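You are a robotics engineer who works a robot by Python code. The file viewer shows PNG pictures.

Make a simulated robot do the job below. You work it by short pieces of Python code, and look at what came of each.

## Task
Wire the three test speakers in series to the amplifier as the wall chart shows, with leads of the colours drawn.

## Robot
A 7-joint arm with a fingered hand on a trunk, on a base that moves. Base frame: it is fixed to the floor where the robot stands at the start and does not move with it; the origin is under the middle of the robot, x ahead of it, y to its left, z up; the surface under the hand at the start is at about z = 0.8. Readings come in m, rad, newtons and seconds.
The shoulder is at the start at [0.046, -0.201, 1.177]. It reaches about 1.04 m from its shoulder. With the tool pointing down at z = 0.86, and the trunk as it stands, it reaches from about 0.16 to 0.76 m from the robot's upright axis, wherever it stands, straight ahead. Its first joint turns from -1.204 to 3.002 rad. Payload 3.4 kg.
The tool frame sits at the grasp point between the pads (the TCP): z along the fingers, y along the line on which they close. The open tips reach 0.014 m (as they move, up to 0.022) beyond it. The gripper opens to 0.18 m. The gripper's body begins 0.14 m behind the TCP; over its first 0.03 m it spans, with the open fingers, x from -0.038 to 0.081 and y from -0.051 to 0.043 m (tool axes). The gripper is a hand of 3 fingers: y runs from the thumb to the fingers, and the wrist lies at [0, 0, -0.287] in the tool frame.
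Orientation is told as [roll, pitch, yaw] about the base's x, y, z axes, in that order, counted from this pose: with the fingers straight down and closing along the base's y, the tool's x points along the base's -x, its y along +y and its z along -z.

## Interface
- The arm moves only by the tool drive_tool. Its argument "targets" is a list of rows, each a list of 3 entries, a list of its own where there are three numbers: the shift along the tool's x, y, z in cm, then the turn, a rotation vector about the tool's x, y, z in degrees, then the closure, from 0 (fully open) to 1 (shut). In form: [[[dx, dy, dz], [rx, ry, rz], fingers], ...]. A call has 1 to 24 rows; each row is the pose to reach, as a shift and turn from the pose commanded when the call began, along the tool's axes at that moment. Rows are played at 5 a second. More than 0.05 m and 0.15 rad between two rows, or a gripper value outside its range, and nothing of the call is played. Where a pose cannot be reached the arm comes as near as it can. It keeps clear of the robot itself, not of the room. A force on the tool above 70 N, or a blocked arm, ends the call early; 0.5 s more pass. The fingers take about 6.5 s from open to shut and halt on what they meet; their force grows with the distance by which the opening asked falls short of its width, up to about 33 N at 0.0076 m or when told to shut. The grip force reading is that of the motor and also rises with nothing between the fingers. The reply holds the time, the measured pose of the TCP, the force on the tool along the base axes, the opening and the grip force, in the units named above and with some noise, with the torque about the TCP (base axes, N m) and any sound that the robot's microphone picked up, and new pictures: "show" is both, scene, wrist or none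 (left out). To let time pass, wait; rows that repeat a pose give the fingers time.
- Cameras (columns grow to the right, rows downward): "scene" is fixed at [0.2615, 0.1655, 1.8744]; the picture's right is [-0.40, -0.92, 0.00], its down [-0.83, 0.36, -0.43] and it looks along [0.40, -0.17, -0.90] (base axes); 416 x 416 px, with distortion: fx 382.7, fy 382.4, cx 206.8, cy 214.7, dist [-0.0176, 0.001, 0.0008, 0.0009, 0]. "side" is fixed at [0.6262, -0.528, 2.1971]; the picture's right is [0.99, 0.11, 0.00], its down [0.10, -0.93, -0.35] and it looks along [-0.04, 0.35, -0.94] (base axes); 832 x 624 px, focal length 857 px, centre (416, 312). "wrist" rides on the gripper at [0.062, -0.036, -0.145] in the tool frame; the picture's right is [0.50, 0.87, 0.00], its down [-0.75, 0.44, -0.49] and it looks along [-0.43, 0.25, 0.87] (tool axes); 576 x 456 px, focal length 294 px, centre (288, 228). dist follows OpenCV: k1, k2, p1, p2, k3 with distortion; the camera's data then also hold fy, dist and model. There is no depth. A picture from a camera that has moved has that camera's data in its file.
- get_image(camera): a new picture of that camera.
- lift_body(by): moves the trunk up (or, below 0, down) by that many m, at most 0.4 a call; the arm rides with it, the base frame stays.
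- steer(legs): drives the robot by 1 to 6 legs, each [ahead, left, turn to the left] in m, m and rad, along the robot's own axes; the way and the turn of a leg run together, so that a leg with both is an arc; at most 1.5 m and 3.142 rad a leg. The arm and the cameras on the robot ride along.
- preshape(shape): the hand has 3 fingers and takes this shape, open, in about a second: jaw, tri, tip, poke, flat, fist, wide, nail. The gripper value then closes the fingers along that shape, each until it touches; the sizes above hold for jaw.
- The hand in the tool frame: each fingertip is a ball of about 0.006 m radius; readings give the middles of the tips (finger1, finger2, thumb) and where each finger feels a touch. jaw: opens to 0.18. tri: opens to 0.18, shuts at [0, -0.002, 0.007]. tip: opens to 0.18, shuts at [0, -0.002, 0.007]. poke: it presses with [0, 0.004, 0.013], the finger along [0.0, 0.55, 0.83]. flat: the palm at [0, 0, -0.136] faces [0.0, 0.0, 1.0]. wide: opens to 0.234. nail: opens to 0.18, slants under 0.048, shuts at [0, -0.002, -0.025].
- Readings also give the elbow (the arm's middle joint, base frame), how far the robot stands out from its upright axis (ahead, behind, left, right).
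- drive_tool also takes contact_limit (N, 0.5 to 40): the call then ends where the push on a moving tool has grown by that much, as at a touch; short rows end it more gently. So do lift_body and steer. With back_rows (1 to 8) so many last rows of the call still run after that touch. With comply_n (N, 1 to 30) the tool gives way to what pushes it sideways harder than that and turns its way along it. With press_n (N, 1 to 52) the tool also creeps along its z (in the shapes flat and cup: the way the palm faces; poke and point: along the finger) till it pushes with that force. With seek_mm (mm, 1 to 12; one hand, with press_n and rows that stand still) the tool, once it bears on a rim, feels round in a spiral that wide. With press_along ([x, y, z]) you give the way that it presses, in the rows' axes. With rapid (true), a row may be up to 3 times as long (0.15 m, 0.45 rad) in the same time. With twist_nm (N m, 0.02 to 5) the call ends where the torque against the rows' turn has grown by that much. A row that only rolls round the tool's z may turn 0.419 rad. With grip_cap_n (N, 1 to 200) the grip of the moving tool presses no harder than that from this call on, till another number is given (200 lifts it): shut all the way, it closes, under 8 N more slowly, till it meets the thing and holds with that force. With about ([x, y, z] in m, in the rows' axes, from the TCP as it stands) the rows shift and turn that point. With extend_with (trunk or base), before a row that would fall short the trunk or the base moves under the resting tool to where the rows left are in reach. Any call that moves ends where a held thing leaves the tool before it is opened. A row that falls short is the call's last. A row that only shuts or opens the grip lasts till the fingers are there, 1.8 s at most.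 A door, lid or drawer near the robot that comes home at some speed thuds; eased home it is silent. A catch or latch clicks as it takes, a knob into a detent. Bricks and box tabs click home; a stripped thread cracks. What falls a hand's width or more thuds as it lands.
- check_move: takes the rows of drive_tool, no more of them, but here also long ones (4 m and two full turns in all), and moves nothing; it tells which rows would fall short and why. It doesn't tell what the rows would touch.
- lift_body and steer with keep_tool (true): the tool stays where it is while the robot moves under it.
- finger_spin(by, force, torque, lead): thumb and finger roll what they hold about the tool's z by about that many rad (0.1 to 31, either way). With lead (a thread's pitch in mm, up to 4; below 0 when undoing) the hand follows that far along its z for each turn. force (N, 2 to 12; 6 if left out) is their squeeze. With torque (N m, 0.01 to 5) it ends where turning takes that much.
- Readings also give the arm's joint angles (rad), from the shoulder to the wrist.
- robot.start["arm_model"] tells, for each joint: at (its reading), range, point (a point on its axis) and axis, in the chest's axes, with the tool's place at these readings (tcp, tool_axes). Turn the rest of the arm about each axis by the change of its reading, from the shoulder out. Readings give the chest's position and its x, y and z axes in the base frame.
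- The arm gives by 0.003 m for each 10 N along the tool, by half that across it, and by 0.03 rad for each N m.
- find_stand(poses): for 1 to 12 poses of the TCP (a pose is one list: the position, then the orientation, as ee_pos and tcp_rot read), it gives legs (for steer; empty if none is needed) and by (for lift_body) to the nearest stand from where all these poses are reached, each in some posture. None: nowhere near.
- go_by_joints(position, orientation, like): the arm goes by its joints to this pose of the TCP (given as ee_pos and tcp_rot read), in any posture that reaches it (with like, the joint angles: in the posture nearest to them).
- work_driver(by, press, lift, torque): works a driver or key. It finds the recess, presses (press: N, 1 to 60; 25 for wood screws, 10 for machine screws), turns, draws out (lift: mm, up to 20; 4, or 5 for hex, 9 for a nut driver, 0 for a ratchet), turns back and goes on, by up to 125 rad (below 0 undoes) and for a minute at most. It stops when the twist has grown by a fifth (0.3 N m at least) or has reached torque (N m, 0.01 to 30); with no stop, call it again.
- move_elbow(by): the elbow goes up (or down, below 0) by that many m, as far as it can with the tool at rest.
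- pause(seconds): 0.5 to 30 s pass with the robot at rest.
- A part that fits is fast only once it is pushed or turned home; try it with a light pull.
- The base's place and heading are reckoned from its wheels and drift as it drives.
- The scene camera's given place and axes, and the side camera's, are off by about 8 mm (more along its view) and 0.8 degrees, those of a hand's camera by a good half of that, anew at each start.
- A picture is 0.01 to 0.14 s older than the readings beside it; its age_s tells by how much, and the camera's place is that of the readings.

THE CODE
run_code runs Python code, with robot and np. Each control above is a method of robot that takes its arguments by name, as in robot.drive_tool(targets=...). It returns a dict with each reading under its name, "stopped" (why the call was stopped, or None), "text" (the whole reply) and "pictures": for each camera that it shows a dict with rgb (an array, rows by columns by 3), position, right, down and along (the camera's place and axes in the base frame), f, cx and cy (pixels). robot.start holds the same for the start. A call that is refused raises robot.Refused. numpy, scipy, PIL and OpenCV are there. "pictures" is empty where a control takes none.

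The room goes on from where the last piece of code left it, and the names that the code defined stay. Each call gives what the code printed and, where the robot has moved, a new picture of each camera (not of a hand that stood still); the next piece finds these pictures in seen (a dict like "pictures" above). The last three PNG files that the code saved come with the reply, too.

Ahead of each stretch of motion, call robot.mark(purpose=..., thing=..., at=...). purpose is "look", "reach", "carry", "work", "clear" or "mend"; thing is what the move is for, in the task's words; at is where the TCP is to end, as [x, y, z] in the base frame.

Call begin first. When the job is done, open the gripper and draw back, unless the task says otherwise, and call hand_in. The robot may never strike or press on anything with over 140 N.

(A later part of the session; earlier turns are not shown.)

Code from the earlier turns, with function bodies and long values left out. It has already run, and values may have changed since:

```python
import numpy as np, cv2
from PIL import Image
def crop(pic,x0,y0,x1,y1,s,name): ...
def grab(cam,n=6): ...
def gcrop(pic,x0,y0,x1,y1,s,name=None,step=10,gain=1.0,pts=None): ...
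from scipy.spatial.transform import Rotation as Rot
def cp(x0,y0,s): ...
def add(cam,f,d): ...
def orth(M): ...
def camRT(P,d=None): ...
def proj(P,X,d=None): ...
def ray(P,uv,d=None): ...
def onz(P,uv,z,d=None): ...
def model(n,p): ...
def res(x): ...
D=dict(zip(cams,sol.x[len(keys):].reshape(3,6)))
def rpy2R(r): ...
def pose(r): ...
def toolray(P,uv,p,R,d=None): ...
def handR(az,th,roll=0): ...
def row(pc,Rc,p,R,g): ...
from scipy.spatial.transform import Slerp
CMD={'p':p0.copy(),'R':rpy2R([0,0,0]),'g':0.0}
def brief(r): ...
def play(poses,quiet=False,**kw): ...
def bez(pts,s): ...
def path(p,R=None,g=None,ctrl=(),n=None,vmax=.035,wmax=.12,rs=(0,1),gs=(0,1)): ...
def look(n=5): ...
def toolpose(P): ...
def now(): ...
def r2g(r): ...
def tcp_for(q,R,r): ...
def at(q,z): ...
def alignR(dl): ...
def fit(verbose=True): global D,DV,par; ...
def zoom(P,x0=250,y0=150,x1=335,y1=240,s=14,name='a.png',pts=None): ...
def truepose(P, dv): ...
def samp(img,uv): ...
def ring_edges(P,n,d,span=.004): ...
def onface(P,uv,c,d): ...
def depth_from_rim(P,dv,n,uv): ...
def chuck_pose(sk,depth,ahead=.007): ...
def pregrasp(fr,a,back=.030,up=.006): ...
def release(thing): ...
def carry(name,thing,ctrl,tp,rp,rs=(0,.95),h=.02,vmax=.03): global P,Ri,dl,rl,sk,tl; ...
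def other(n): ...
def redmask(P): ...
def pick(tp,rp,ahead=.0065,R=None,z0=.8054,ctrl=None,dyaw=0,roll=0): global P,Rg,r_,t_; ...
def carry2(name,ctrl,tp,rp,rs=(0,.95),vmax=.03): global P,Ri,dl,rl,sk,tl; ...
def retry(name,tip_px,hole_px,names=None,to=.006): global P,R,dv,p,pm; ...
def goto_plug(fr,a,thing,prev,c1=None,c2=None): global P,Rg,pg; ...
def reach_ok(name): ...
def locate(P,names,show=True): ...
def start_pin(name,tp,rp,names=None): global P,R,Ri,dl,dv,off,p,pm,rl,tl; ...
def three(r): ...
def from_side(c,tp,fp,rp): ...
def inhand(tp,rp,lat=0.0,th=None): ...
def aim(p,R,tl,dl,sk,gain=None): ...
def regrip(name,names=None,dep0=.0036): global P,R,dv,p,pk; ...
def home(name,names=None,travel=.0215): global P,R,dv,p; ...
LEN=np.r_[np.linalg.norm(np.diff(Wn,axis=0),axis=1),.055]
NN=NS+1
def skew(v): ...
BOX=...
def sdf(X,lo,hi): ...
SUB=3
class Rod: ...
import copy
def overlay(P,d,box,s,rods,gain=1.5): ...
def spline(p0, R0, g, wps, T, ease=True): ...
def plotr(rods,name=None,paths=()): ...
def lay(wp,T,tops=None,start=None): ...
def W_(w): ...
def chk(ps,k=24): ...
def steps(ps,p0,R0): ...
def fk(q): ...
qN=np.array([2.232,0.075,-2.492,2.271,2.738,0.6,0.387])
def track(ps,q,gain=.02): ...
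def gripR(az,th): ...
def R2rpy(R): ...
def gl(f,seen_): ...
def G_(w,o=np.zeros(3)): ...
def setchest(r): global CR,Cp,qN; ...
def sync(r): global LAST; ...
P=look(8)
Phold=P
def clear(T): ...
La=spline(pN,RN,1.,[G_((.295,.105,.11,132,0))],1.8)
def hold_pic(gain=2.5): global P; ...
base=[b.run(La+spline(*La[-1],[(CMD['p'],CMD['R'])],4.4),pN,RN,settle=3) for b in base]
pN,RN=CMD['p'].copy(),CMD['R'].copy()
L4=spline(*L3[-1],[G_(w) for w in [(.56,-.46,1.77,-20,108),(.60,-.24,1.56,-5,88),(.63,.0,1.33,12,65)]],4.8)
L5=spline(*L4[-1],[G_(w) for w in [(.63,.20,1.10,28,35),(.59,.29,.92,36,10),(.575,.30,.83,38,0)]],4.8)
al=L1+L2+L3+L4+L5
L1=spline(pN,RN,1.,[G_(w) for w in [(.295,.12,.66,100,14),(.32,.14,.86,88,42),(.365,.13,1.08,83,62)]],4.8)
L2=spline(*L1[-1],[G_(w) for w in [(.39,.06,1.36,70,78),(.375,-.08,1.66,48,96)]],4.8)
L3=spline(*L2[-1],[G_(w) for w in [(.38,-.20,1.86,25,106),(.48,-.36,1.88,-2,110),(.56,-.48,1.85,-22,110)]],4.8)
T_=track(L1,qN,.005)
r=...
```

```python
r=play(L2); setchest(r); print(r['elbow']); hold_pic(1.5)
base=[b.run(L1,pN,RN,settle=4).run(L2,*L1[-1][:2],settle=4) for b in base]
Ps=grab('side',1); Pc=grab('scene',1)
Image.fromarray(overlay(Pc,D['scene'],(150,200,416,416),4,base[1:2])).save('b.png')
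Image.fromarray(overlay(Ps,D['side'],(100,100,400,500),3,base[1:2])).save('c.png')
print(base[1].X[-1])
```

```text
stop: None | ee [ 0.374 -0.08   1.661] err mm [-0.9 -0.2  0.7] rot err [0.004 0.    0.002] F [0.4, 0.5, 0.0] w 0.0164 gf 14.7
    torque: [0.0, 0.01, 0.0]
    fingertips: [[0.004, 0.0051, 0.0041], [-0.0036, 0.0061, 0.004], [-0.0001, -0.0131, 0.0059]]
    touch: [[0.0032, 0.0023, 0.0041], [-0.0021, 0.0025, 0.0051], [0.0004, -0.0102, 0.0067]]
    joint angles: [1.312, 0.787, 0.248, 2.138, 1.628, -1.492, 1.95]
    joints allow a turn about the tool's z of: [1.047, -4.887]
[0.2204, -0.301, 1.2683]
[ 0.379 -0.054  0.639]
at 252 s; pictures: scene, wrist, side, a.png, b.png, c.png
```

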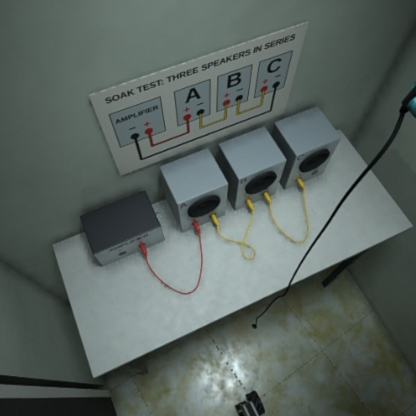

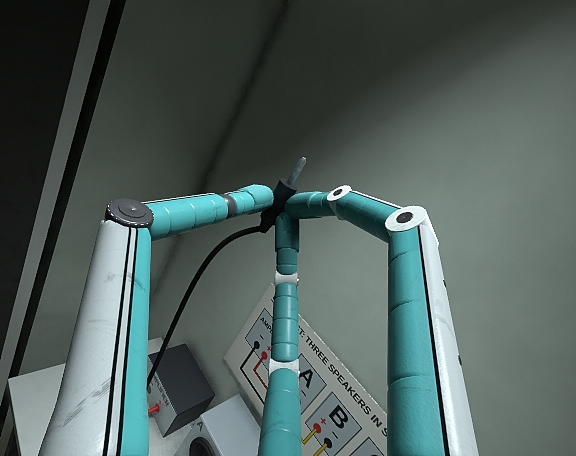

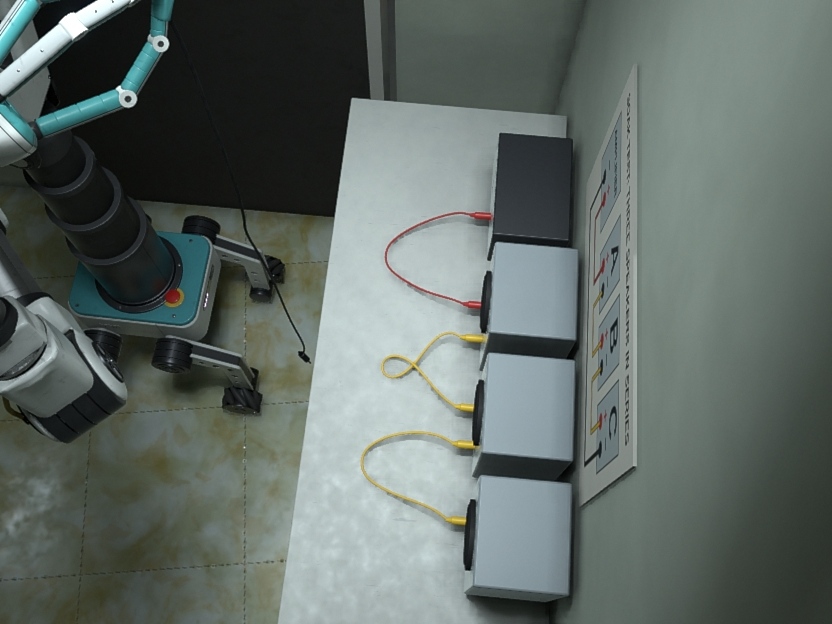

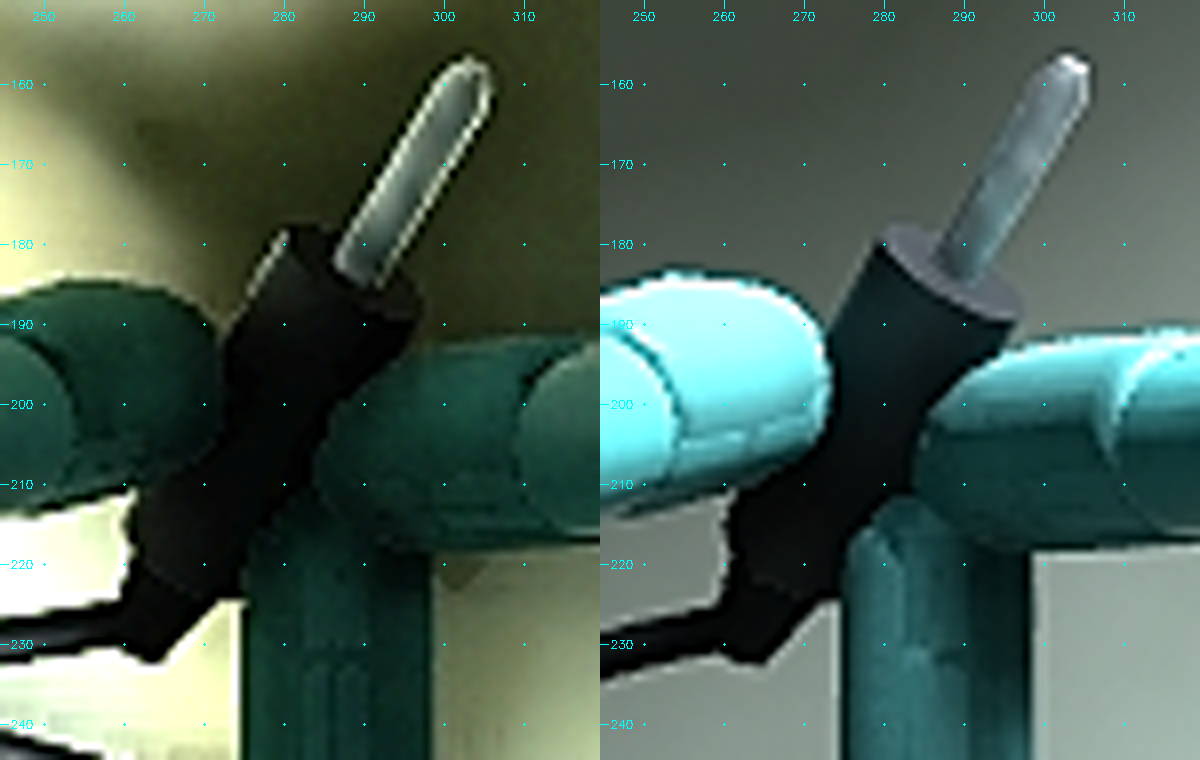

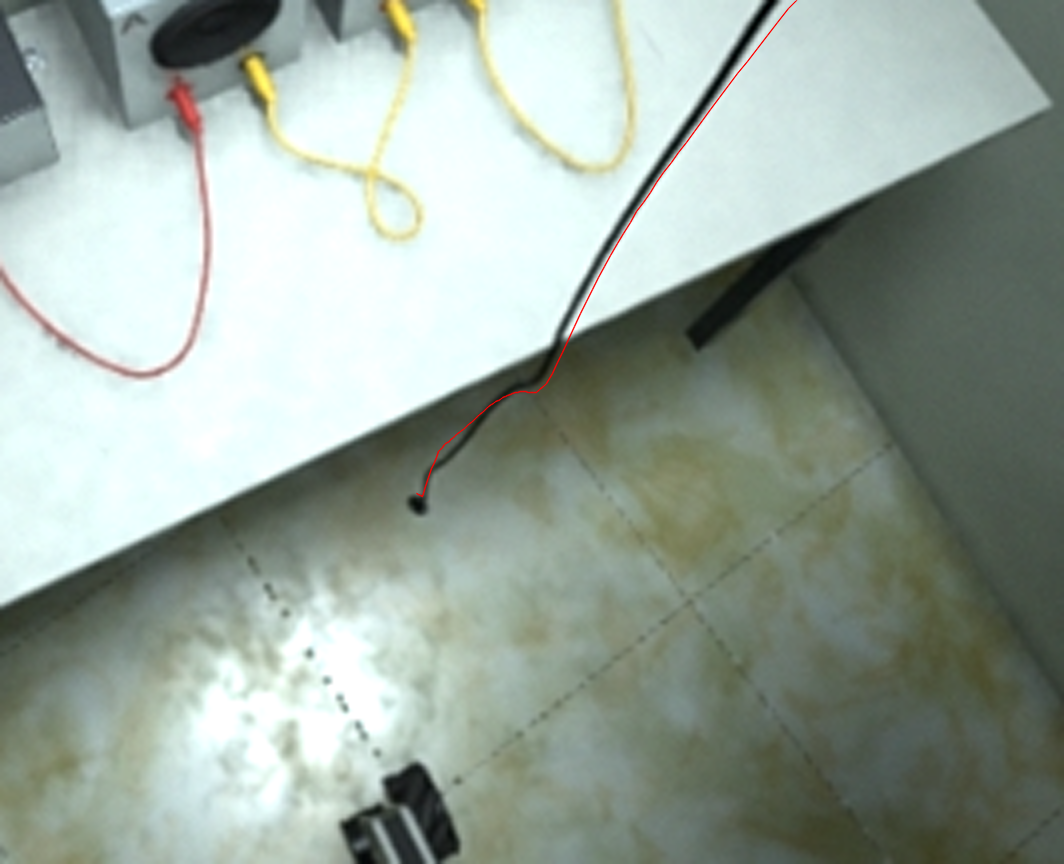

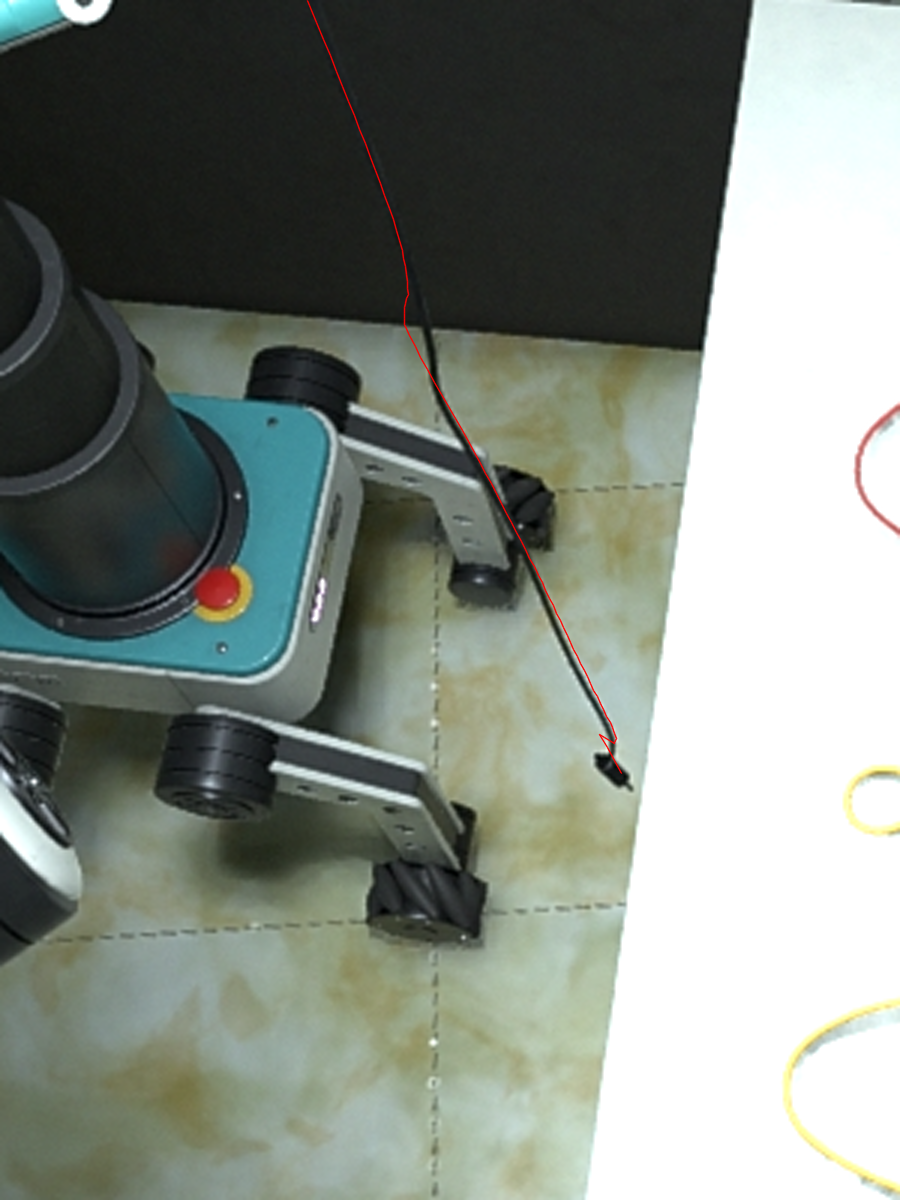

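```python
def tri(us,uc):
    t1,v1=ray(Ps,us,D['side']); t2,v2=ray(Pc,uc,D['scene']); s=np.linalg.lstsq(np.c_[v1,-v2],t2-t1,rcond=None)[0]; return t1+s[0]*v1,t2+s[1]*v2
print(tri(cp(100,100,3)(632,790),cp(150,200,4)(416,507)), tri(cp(100,100,3)(602,757),cp(150,200,4)(419,502)))
pN,RN=CMD['p'].copy(),CMD['R'].copy()
def plan(w3,w4,w5,w6=None):
    La_=spline(pN,RN,1.,[G_(w) for w in w3],4.8); Lb_=spline(*La_[-1],[G_(w) for w in w4],4.8); Lc_=spline(*Lb_[-1],[G_(w) for w in w5],4.8)
    segs=[La_,Lb_,Lc_]+([spline(*Lc_[-1],[G_(w) for w in w6],3.6)] if w6 else [])
    out=[]
    for b in base:
        b=copy.deepcopy(b); st=(pN,RN)
        for L in segs: b.run(L,*st,settle=6); st=L[-1][:2]
        out.append(b); print('K2',b.X[-3].round(3),'az %.0f roll %.0f'%(np.degrees(np.arctan2(b.R[-1][1,0],b.R[-1][0,0])),np.degrees(np.arctan2(b.R[-1][2,1],b.R[-1][2,2]))),'min x',b.X[:,0].min().round(3),'max z',b.X[:,2].max().round(3),'root torque',(b.k*b.r[0]*1e3).round(1))
    print(steps(sum(segs,[]),pN,RN))
    return segs,out
w3=[(.375,-.19,1.87,25,106),(.48,-.35,1.90,-2,110),(.575,-.48,1.87,-22,110)]
sg1,o1=plan(w3,[(.55,-.47,1.78,-20,107),(.56,-.28,1.58,-8,90),(.62,-.02,1.36,10,68)],[(.63,.18,1.12,28,37),(.60,.27,.92,40,10),(.585,.28,.815,45,0)]); plotr(o1,'a.png')
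sg2,o2=plan(w3,[(.55,-.47,1.78,-20,107),(.58,-.24,1.60,-8,90),(.62,.02,1.38,20,68)],[(.62,.22,1.12,50,37),(.60,.31,.92,70,10),(.585,.32,.815,75,0)]); plotr(o2,'b.png');
```

```text
(array([ 0.381, -0.052,  0.598]), array([ 0.374, -0.055,  0.598])) (array([ 0.368, -0.05 ,  0.658]), array([ 0.371, -0.049,  0.658]))
K2 [ 0.571 -0.471  0.803] az -82 roll 180 min x 0.43 max z 0.807 root torque [ 5.   4.3 -3.5]
K2 [ 0.57  -0.465  0.802] az -82 roll 180 min x 0.407 max z 0.807 root torque [ 6.9  5.5 -6.2]
K2 [ 0.572 -0.461  0.802] az -80 roll -180 min x 0.403 max z 0.807 root torque [ 5.3  6.8 -6.7]
K2 [0.591 0.062 0.004] az -86 roll -39 min x 0.499 max z 0.807 root torque [-16.9   3.   44.9]
K2 [ 0.563 -0.476  0.802] az -65 roll 180 min x 0.405 max z 0.807 root torque [ 6.   4.6 -7.2]
(np.float64(0.052), np.float64(0.099))
K2 [ 0.586 -0.445  0.803] az -86 roll 180 min x 0.432 max z 0.807 root torque [  6.4   4.1 -10.5]
K2 [ 0.585 -0.447  0.802] az -87 roll 180 min x 0.413 max z 0.807 root torque [  8.6   5.3 -14. ]
K2 [ 0.589 -0.446  0.802] az -86 roll -180 min x 0.416 max z 0.807 root torque [  7.    6.8 -16.4]
K2 [ 0.575 -0.452  0.801] az -86 roll 180 min x 0.403 max z 0.807 root torque [ 10.5   5.4 -15. ]
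K2 [ 0.574 -0.457  0.802] az -78 roll 180 min x 0.403 max z 0.807 root torque [  7.7   4.5 -14.4]
(np.float64(0.056), np.float64(0.116))
at 252 s; pictures: a.png, b.png
```

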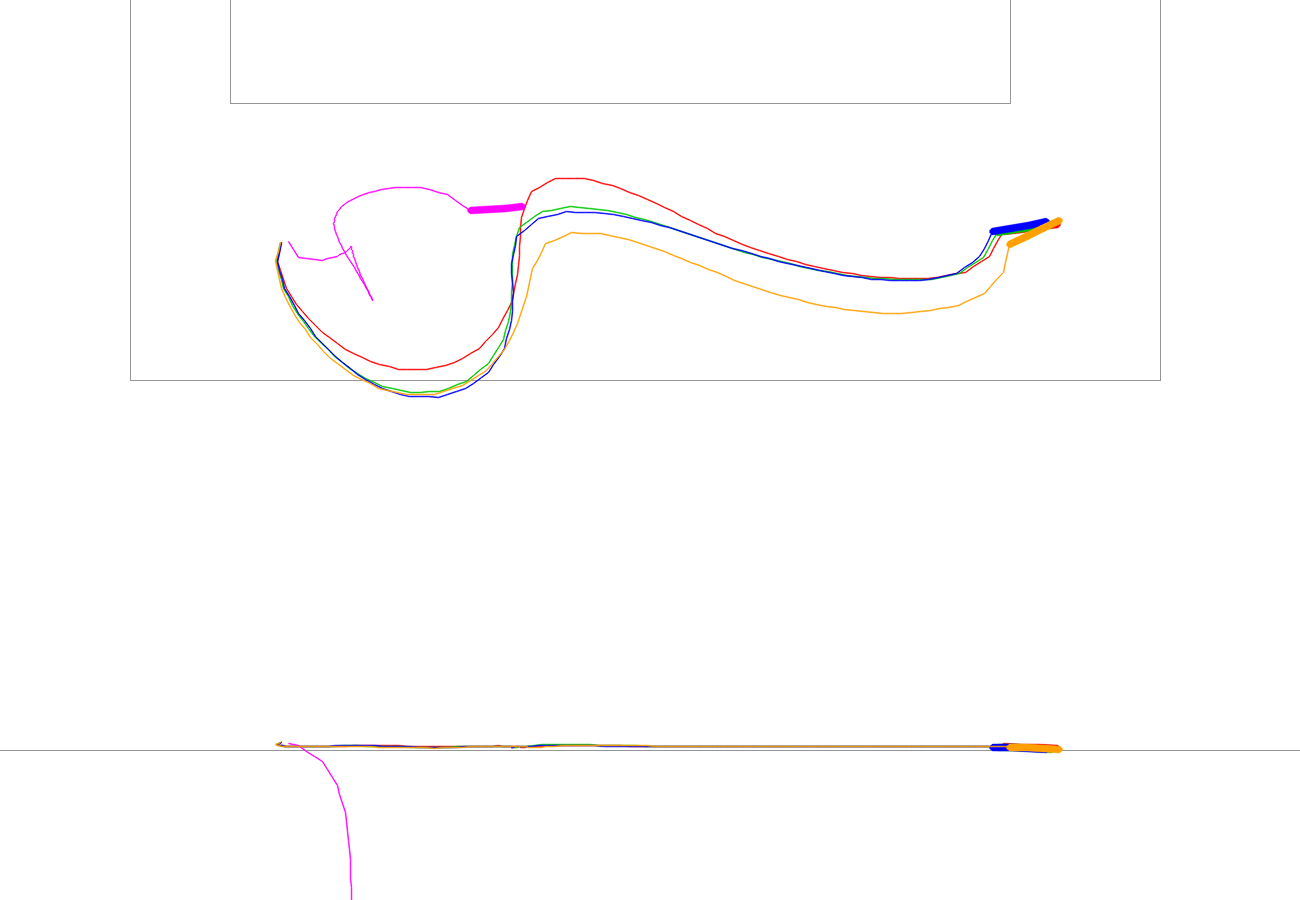

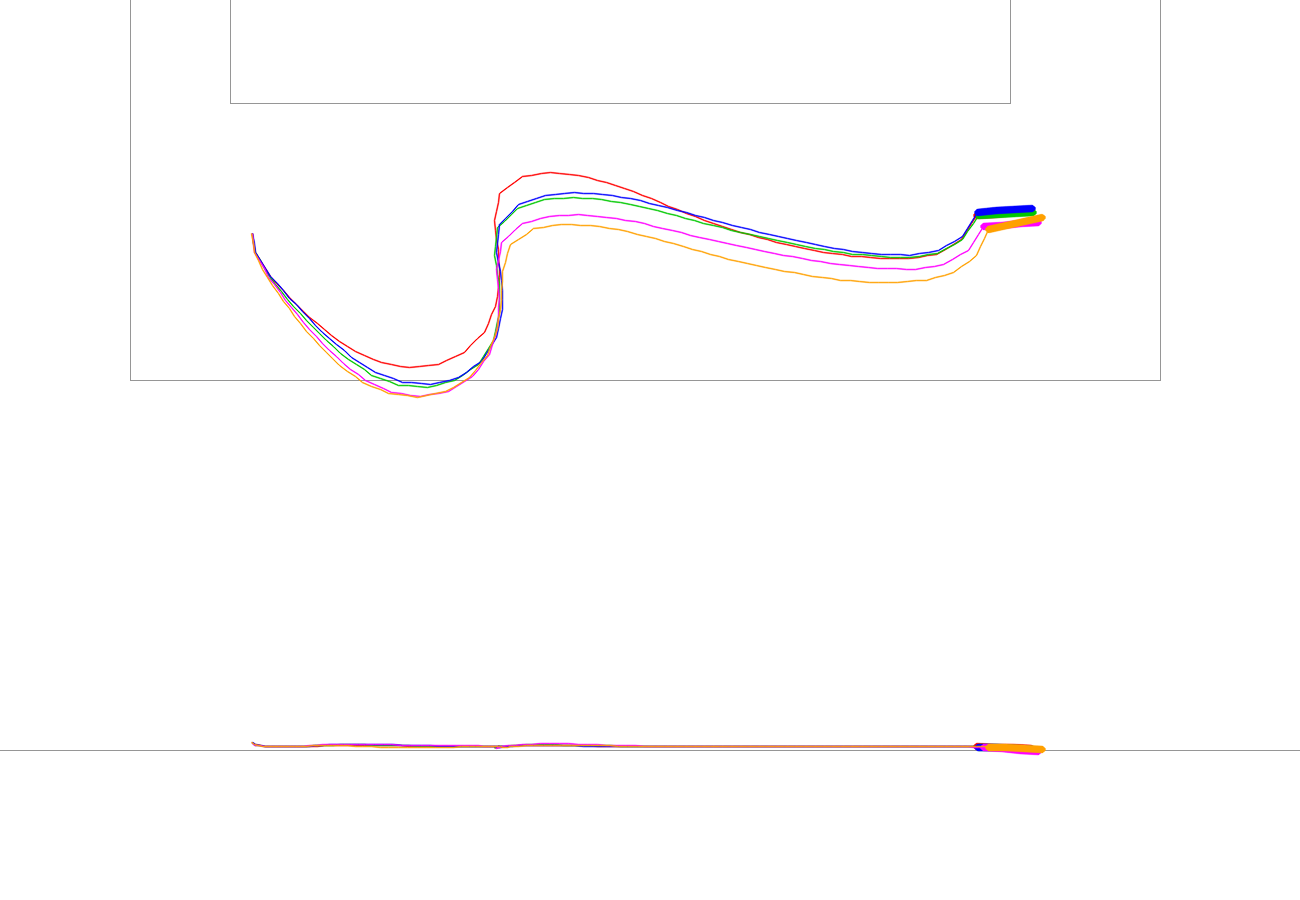

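```python
LEN[:-1]*=1.04; LEN[-1]=.057
AM=np.array([[1. if i<j else ((k+1)/SUB if i==j else 0) for i in range(NN)] for j in range(NN) for k in range(SUB)])*LEN
BOX[0][0][2]=.66
for b in base: b.X=b.pts(b.R); b.V*=0; b.run([(pN,RN)],pN,RN,settle=3); print(b.X[-1])
w3=[(.375,-.18,1.90,25,106),(.48,-.36,1.925,-2,110),(.575,-.51,1.89,-24,110)]
w6=[(.60,.29,.855,30,0),(.625,.24,.845,0,0),(.67,.24,.845,0,0)]
w4a=[(.54,-.50,1.80,-22,107),(.55,-.34,1.62,-10,92),(.63,-.08,1.42,8,72)]
w5a=[(.665,.14,1.22,25,48),(.63,.32,.97,45,16),(.60,.33,.815,50,0)]
sg1,o1=plan(w3,w4a,w5a); plotr(o1,'a.png')
sg2,o2=plan(w3,w4a,w5a,w6); plotr(o2,'b.png');
```

```text
[ 0.375 -0.074  0.596]
[ 0.375 -0.075  0.598]
[ 0.375 -0.078  0.603]
[ 0.376 -0.069  0.595]
[ 0.374 -0.076  0.596]
K2 [ 0.561 -0.519  0.803] az -88 roll 180 min x 0.472 max z 0.807 root torque [4.4 4.3 0.1]
K2 [ 0.56  -0.503  0.802] az -87 roll 180 min x 0.443 max z 0.807 root torque [ 6.2  5.5 -3.2]
K2 [ 0.562 -0.499  0.802] az -84 roll -180 min x 0.435 max z 0.807 root torque [ 4.7  6.6 -3.6]
K2 [ 0.556 -0.505  0.801] az -79 roll 180 min x 0.436 max z 0.807 root torque [ 7.9  5.6 -4.5]
K2 [ 0.556 -0.514  0.802] az -68 roll 180 min x 0.441 max z 0.807 root torque [ 5.3  4.7 -3.9]
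(np.float64(0.055), np.float64(0.108))
K2 [ 0.56  -0.516  0.803] az -86 roll 180 min x 0.494 max z 0.836 root torque [ 0.5 11.8  5.3]
K2 [ 0.559 -0.502  0.802] az -85 roll 180 min x 0.469 max z 0.836 root torque [ 1.6 14.2  4.7]
K2 [ 0.561 -0.499  0.802] az -83 roll -180 min x 0.461 max z 0.836 root torque [ 0.5 15.4  6.6]
K2 [ 0.555 -0.505  0.801] az -80 roll 180 min x 0.46 max z 0.836 root torque [ 2.6 14.9  4.2]
K2 [ 0.556 -0.514  0.802] az -70 roll 180 min x 0.462 max z 0.836 root torque [ 1.2 13.4  5.5]
(np.float64(0.055), np.float64(0.153))
at 252 s; pictures: a.png, b.png
```

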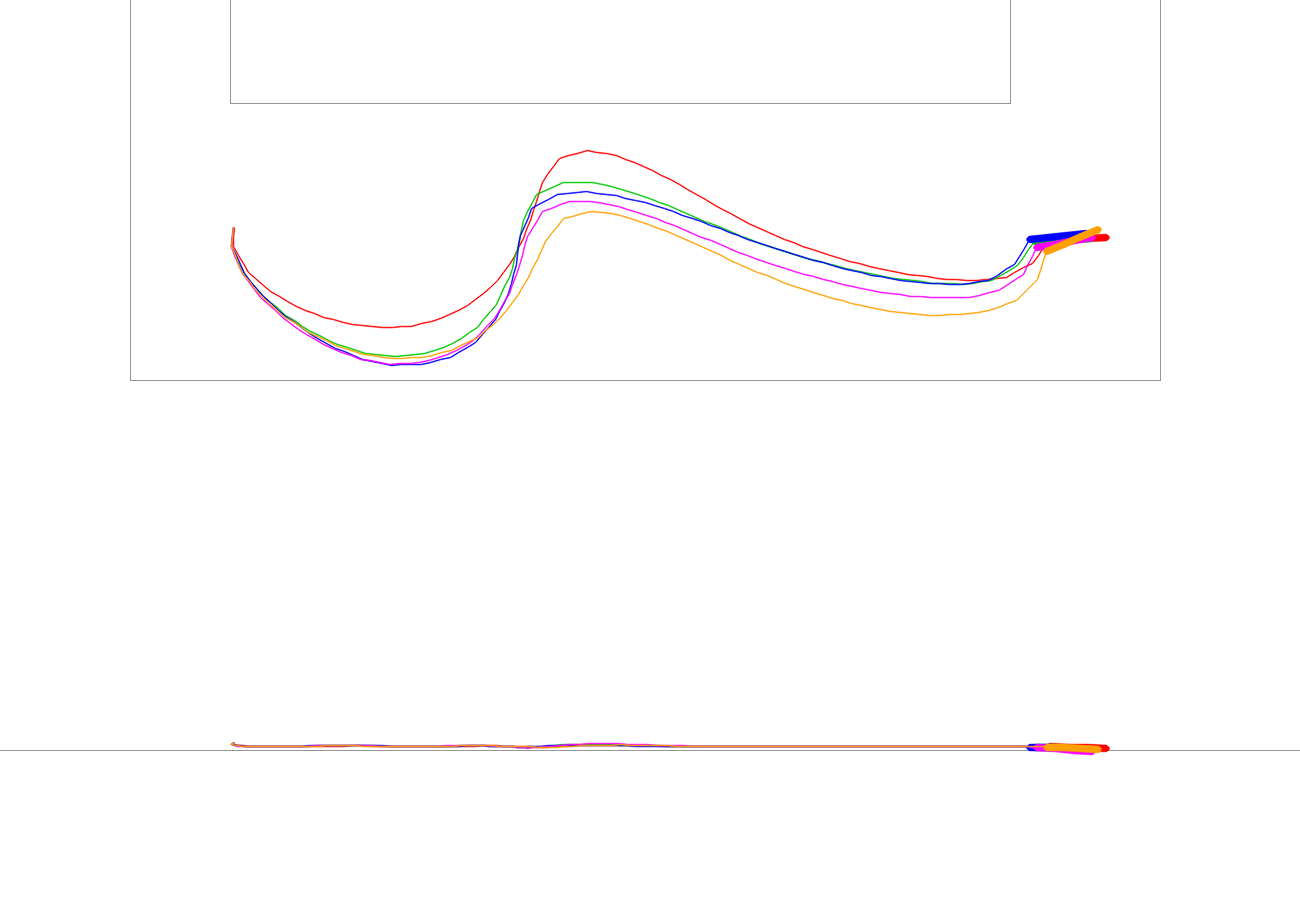

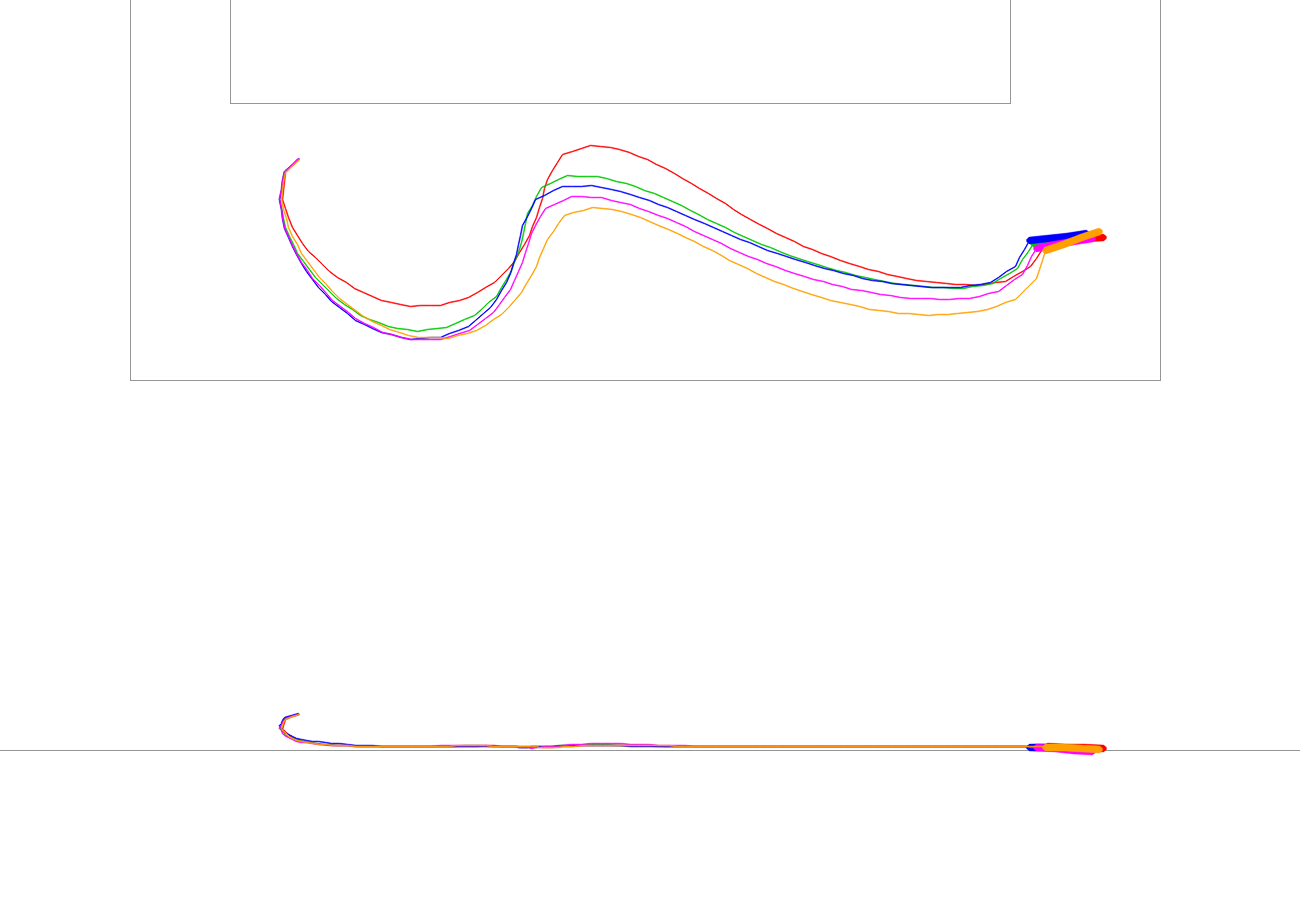

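```python
print('right wall',onz(Pc,np.array([400.,335]),0,D['scene']))
w3=[(.37,-.17,1.90,25,106),(.48,-.34,1.925,-2,110),(.585,-.485,1.89,-24,110)]
L3=spline(pN,RN,1.,[G_(w) for w in w3],4.8)
L4=spline(*L3[-1],[G_(w) for w in [(.55,-.478,1.80,-22,107),(.555,-.32,1.62,-10,92),(.63,-.06,1.42,8,72)]],4.8)
L5=spline(*L4[-1],[G_(w) for w in [(.66,.15,1.22,25,48),(.625,.31,1.05,45,22)]],4.0)
t1,t2=chk(L3),chk(L3+L4+L5); st=steps(L3+L4+L5,pN,RN); print(t1.split('\n')[0],t2.split('\n')[0],st)
if t1.startswith('every') and t2.startswith('every') and st[0]<.05:
    r=play(L3); setchest(r); print(r['elbow'])
    base=[b.run(L3,pN,RN,settle=6) for b in base]; print(base[1].X[-1])
    Ps=grab('side',1); Pc=grab('scene',1)
    Image.fromarray(overlay(Pc,D['scene'],(250,100,416,280),5,base[1:2],1.2)).save('b.png')
```

```text
right wall [ 0.108 -0.779  0.   ]
every row is in reach every row is in reach (np.float64(0.051), np.float64(0.11))
at 252 s; pictures: scene, wrist, side
```

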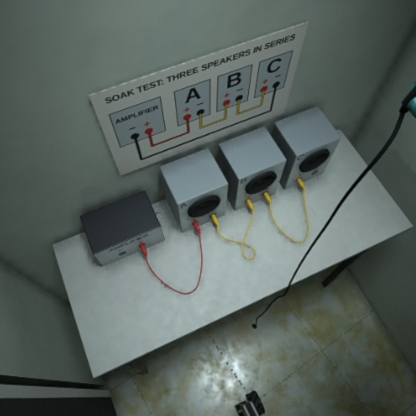

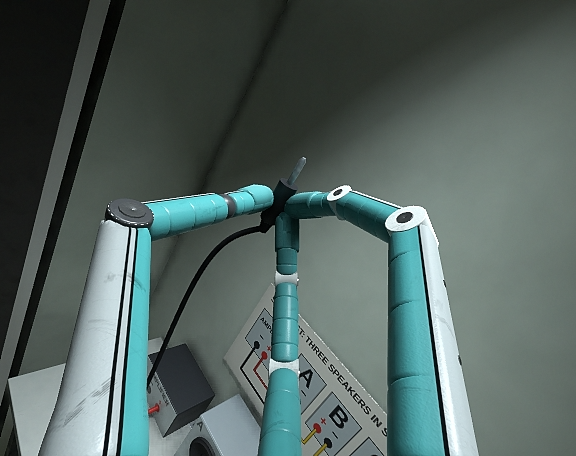

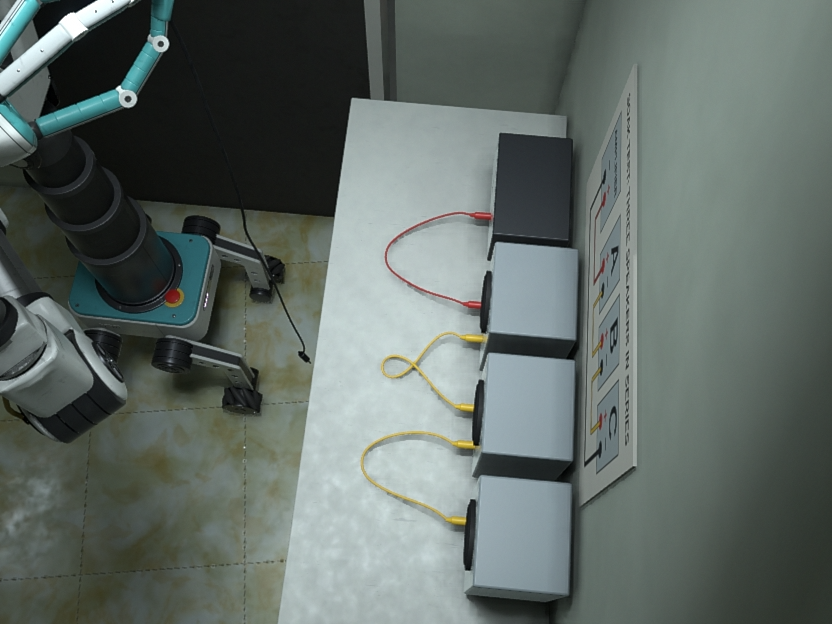

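```python
L5=spline(*L4[-1],[G_(w) for w in [(.66,.15,1.22,25,48),(.625,.31,1.05,45,22)]],4.4)
st=steps(L3+L4+L5,pN,RN); print(st)
if st[0]<.05:
    r=play(L3); setchest(r); print(r['elbow'])
    base=[b.run(L3,pN,RN,settle=6) for b in base]; print(base[1].X[-1])
    Ps=grab('side',1); Pc=grab('scene',1)
    Image.fromarray(overlay(Pc,D['scene'],(250,100,416,280),5,base[1:2],1.2)).save('b.png')
```

```text
(np.float64(0.051), np.float64(0.1))
at 252 s; pictures: none, as the robot has not moved
```

```python
L4=spline(*L3[-1],[G_(w) for w in [(.55,-.478,1.80,-22,107),(.555,-.32,1.62,-10,92),(.61,-.13,1.47,4,77)]],4.8)
L5=spline(*L4[-1],[G_(w) for w in [(.66,.15,1.22,25,48),(.625,.31,1.05,45,22)]],4.8)
print(steps(L3,pN,RN),steps(L4,*L3[-1][:2]),steps(L5,*L4[-1][:2]))
if steps(L3,pN,RN)[0]<.05:
    r=play(L3); setchest(r); print(r['elbow'])
    base=[b.run(L3,pN,RN,settle=6) for b in base]; print(base[1].X[-1])
    Ps=grab('side',1); Pc=grab('scene',1)
    Image.fromarray(overlay(Pc,D['scene'],(250,100,416,280),5,base[1:2],1.2)).save('b.png')
```

```text
(np.float64(0.051), np.float64(0.1)) (np.float64(0.043), np.float64(0.056)) (np.float64(0.041), np.float64(0.099))
at 252 s; pictures: none, as the robot has not moved
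```

```python
from scipy.interpolate import PchipInterpolator as PCH
def spline(p0,Rs,g,wps,T):
    Pp=np.array([p0]+[w[0] for w in wps]); s=np.r_[0,np.cumsum(np.linalg.norm(np.diff(Pp,axis=0),axis=1))]
    cs=PCH(s,Pp); sl=Slerp(s,Rot.from_matrix([Rs]+[w[1] for w in wps]))
    u=np.linspace(0,s[-1],400); al_=np.r_[0,np.cumsum(np.linalg.norm(np.diff(cs(u),axis=0),axis=1))]
    n=int(round(T*5)); t=(np.arange(n)+.5)/n; ra=min(.5,1.8/T); v=np.minimum(1,np.minimum(t,1-t)/ra); e=np.interp(np.cumsum(v)/v.sum()*al_[-1],al_,u)
    return [(cs(x),sl(min(x,s[-1])).as_matrix(),g) for x in e]
L3=spline(pN,RN,1.,[G_(w) for w in w3],4.8); print(steps(L3,pN,RN))
r=play(L3); setchest(r); print(r['elbow'])
base=[b.run(L3,pN,RN,settle=6) for b in base]; print(base[1].X[-1])
Ps=grab('side',1); Pc=grab('scene',1)
Image.fromarray(overlay(Pc,D['scene'],(250,100,416,280),5,base[1:2],1.2)).save('b.png')
```

```text
(np.float64(0.044), np.float64(0.135))
stop: None | ee [ 0.584 -0.485  1.891] err mm [-0.9  0.3  1.3] rot err [-0.    -0.001  0.001] F [-0.2, -0.6, -1.4] w 0.0164 gf 15.5
    torque: [0.03, -0.01, 0.01]
    fingertips: [[0.0038, 0.0058, 0.0047], [-0.0036, 0.0061, 0.004], [-0.0001, -0.0131, 0.0059]]
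    touch: [[0.0031, 0.0029, 0.0047], [-0.0023, 0.0031, 0.005], [-0.0004, -0.0106, 0.0072]]
    joint angles: [2.051, 0.707, -0.586, 0.916, 0.41, -0.848, 1.693]
    joints allow a turn about the tool's z of: [2.094, -5.585]
[0.214, -0.2602, 1.469]
[ 0.6   -0.475  0.831]
at 260 s; pictures: scene, wrist, side, b.png
```

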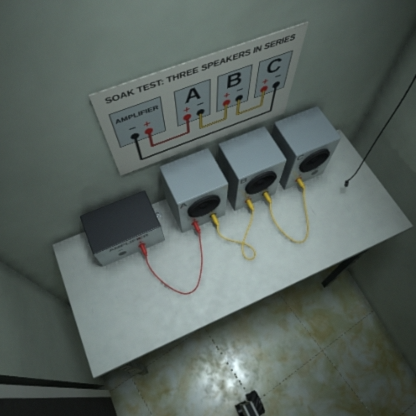

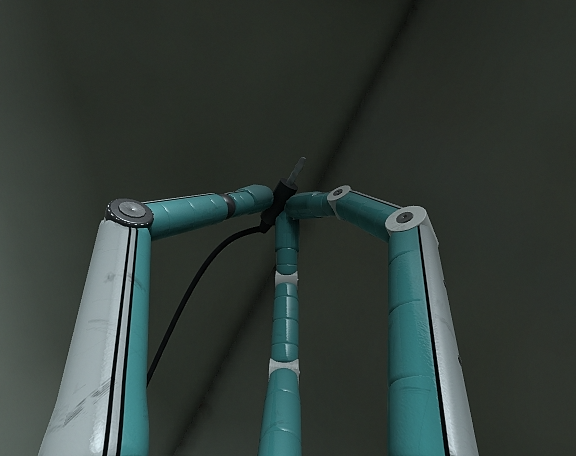

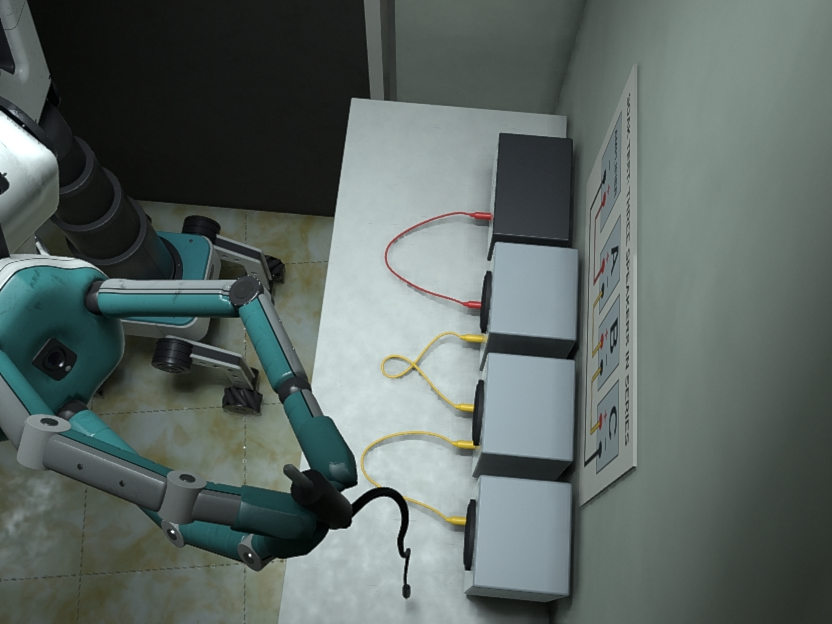

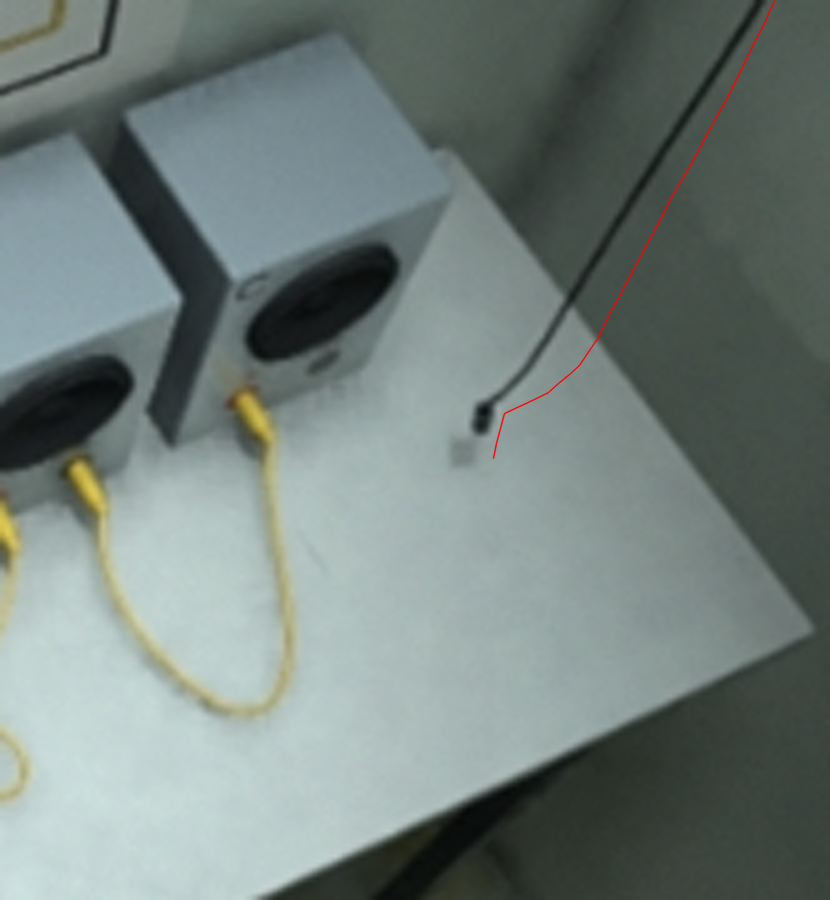

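```python
pN,RN=CMD['p'].copy(),CMD['R'].copy()
L4=spline(pN,RN,1.,[G_(w) for w in [(.545,-.48,1.80,-22,107),(.545,-.32,1.62,-10,92),(.605,-.13,1.47,4,77)]],4.8)
L5=spline(*L4[-1],[G_(w) for w in [(.66,.15,1.22,25,48),(.625,.31,1.05,45,22)]],4.8)
t1,t2=chk(L4),chk(L4+L5); print(t1.split('\n')[0],t2.split('\n')[0],steps(L4+L5,pN,RN))
if t1.startswith('every') and t2.startswith('every'):
    r=play(L4); setchest(r); print(r['elbow'])
    base=[b.run(L4,pN,RN,settle=6) for b in base]; print(base[1].X[-1])
    Ps=grab('side',1); Pc=grab('scene',1)
    Image.fromarray(overlay(Pc,D['scene'],(250,100,416,280),5,base[1:2]+base[4:],1.2)).save('b.png')
    Image.fromarray(overlay(Ps,D['side'],(280,330,520,624),3,base[1:2]+base[4:],1.)).save('c.png')
```

```text
every row is in reach every row is in reach (np.float64(0.041), np.float64(0.101))
stop: None | ee [ 0.605 -0.129  1.47 ] err mm [-0.3  1.1 -0.1] rot err [ 0.    -0.003  0.003] F [-0.3, 0.6, 1.1] w 0.0164 gf 15.0
    torque: [-0.01, 0.0, 0.01]
    fingertips: [[0.0038, 0.0058, 0.0047], [-0.0036, 0.0061, 0.004], [-0.0001, -0.0131, 0.0059]]
    touch: [[0.0033, 0.0025, 0.0048], [-0.0027, 0.0034, 0.0039], [-0.0003, -0.0094, 0.0065]]
    joint angles: [1.203, 0.922, -0.497, 2.161, 0.719, -1.429, 2.299]
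    joints allow a turn about the tool's z of: [2.094, -5.585]
[0.1913, -0.3214, 1.2455]
[ 0.585 -0.526  0.802]
at 266 s; pictures: scene, wrist, side, b.png, c.png
```

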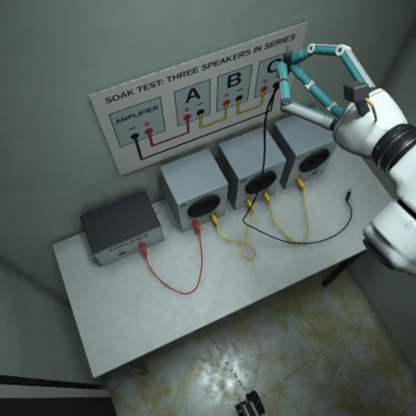

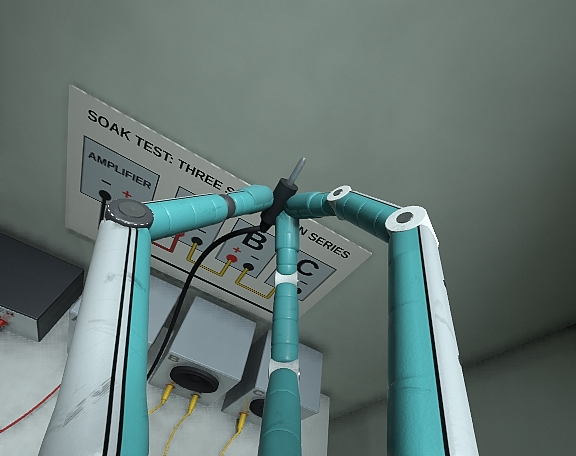

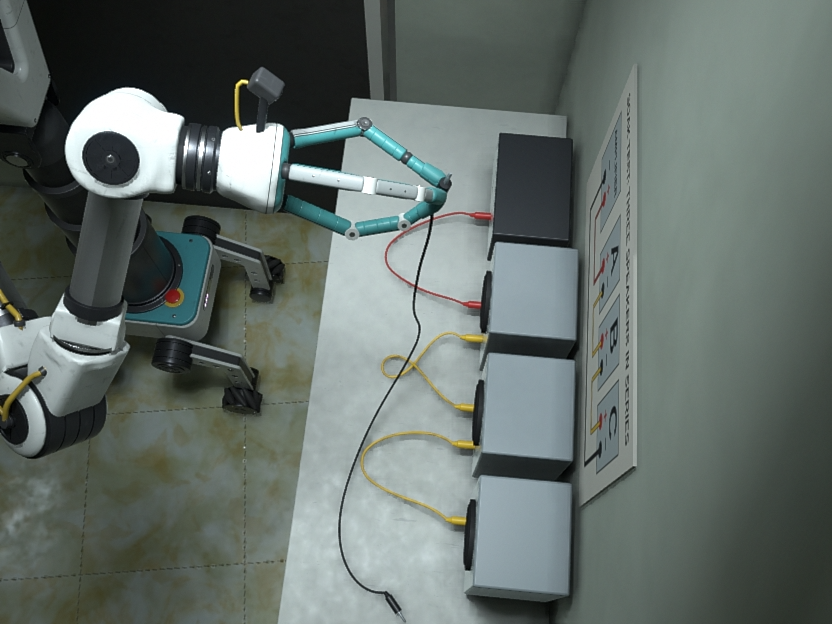

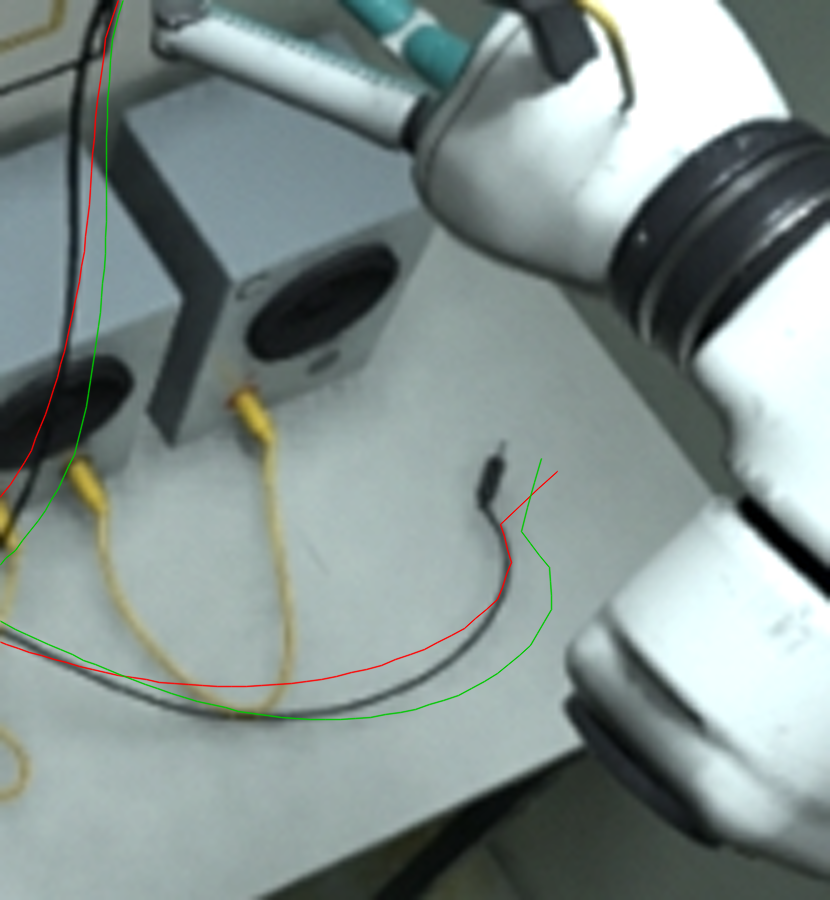

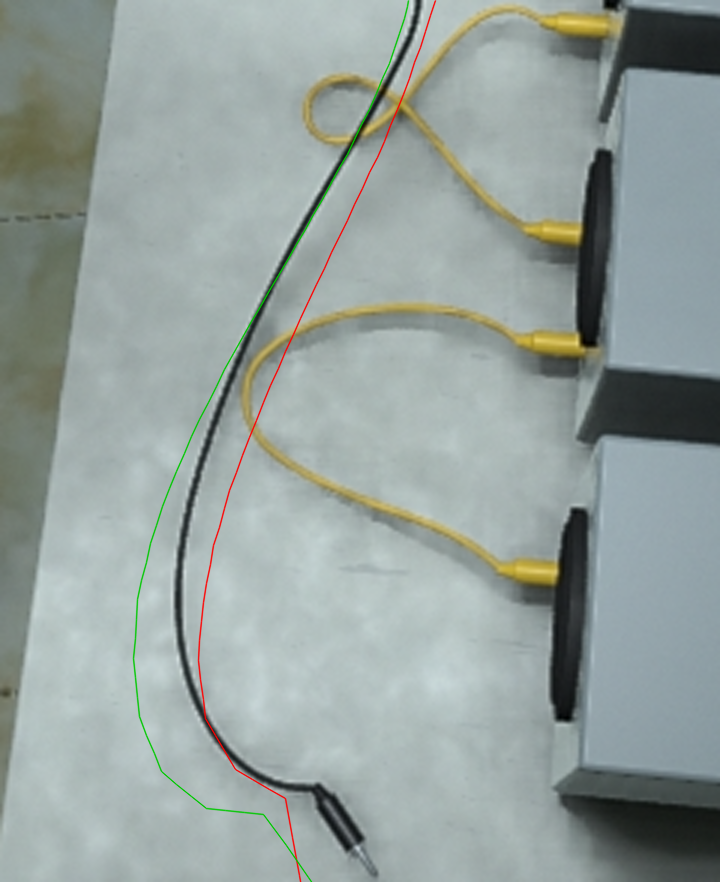

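```python
pN,RN=CMD['p'].copy(),CMD['R'].copy()
L5=spline(pN,RN,1.,[G_(w) for w in [(.665,.14,1.22,25,48),(.625,.31,1.04,45,22)]],4.8)
t1=chk(L5); print(t1.split('\n')[0],steps(L5,pN,RN))
if t1.startswith('every'):
    r=play(L5); setchest(r); print(r['elbow'])
    base=[b.run(L5,pN,RN,settle=6) for b in base]
    Ps=grab('side',1); Pc=grab('scene',1)
    Image.fromarray(overlay(Ps,D['side'],(260,80,560,624),2,base[1:2]+base[3:],1.)).save('c.png')
```

```text
every row is in reach (np.float64(0.042), np.float64(0.096))
stop: None | ee [0.625 0.311 1.041] err mm [-0.4  1.2  0.7] rot err [ 0.003 -0.006 -0.003] F [0.0, -0.4, 0.4] w 0.0164 gf 15.4
    torque: [0.01, 0.01, 0.02]
    fingertips: [[0.0038, 0.0058, 0.0047], [-0.0036, 0.0061, 0.004], [-0.0001, -0.0131, 0.0059]]
    touch: [[0.0025, 0.0025, 0.0047], [-0.0026, 0.0027, 0.0042], [0.0006, -0.01, 0.0073]]
    joint angles: [1.25, 0.11, -1.121, 1.422, 1.012, -1.539, 1.932]
    joints allow a turn about the tool's z of: [1.571, -5.061]
[0.3226, -0.0365, 1.194]
at 272 s; pictures: scene, wrist, side, c.png
```

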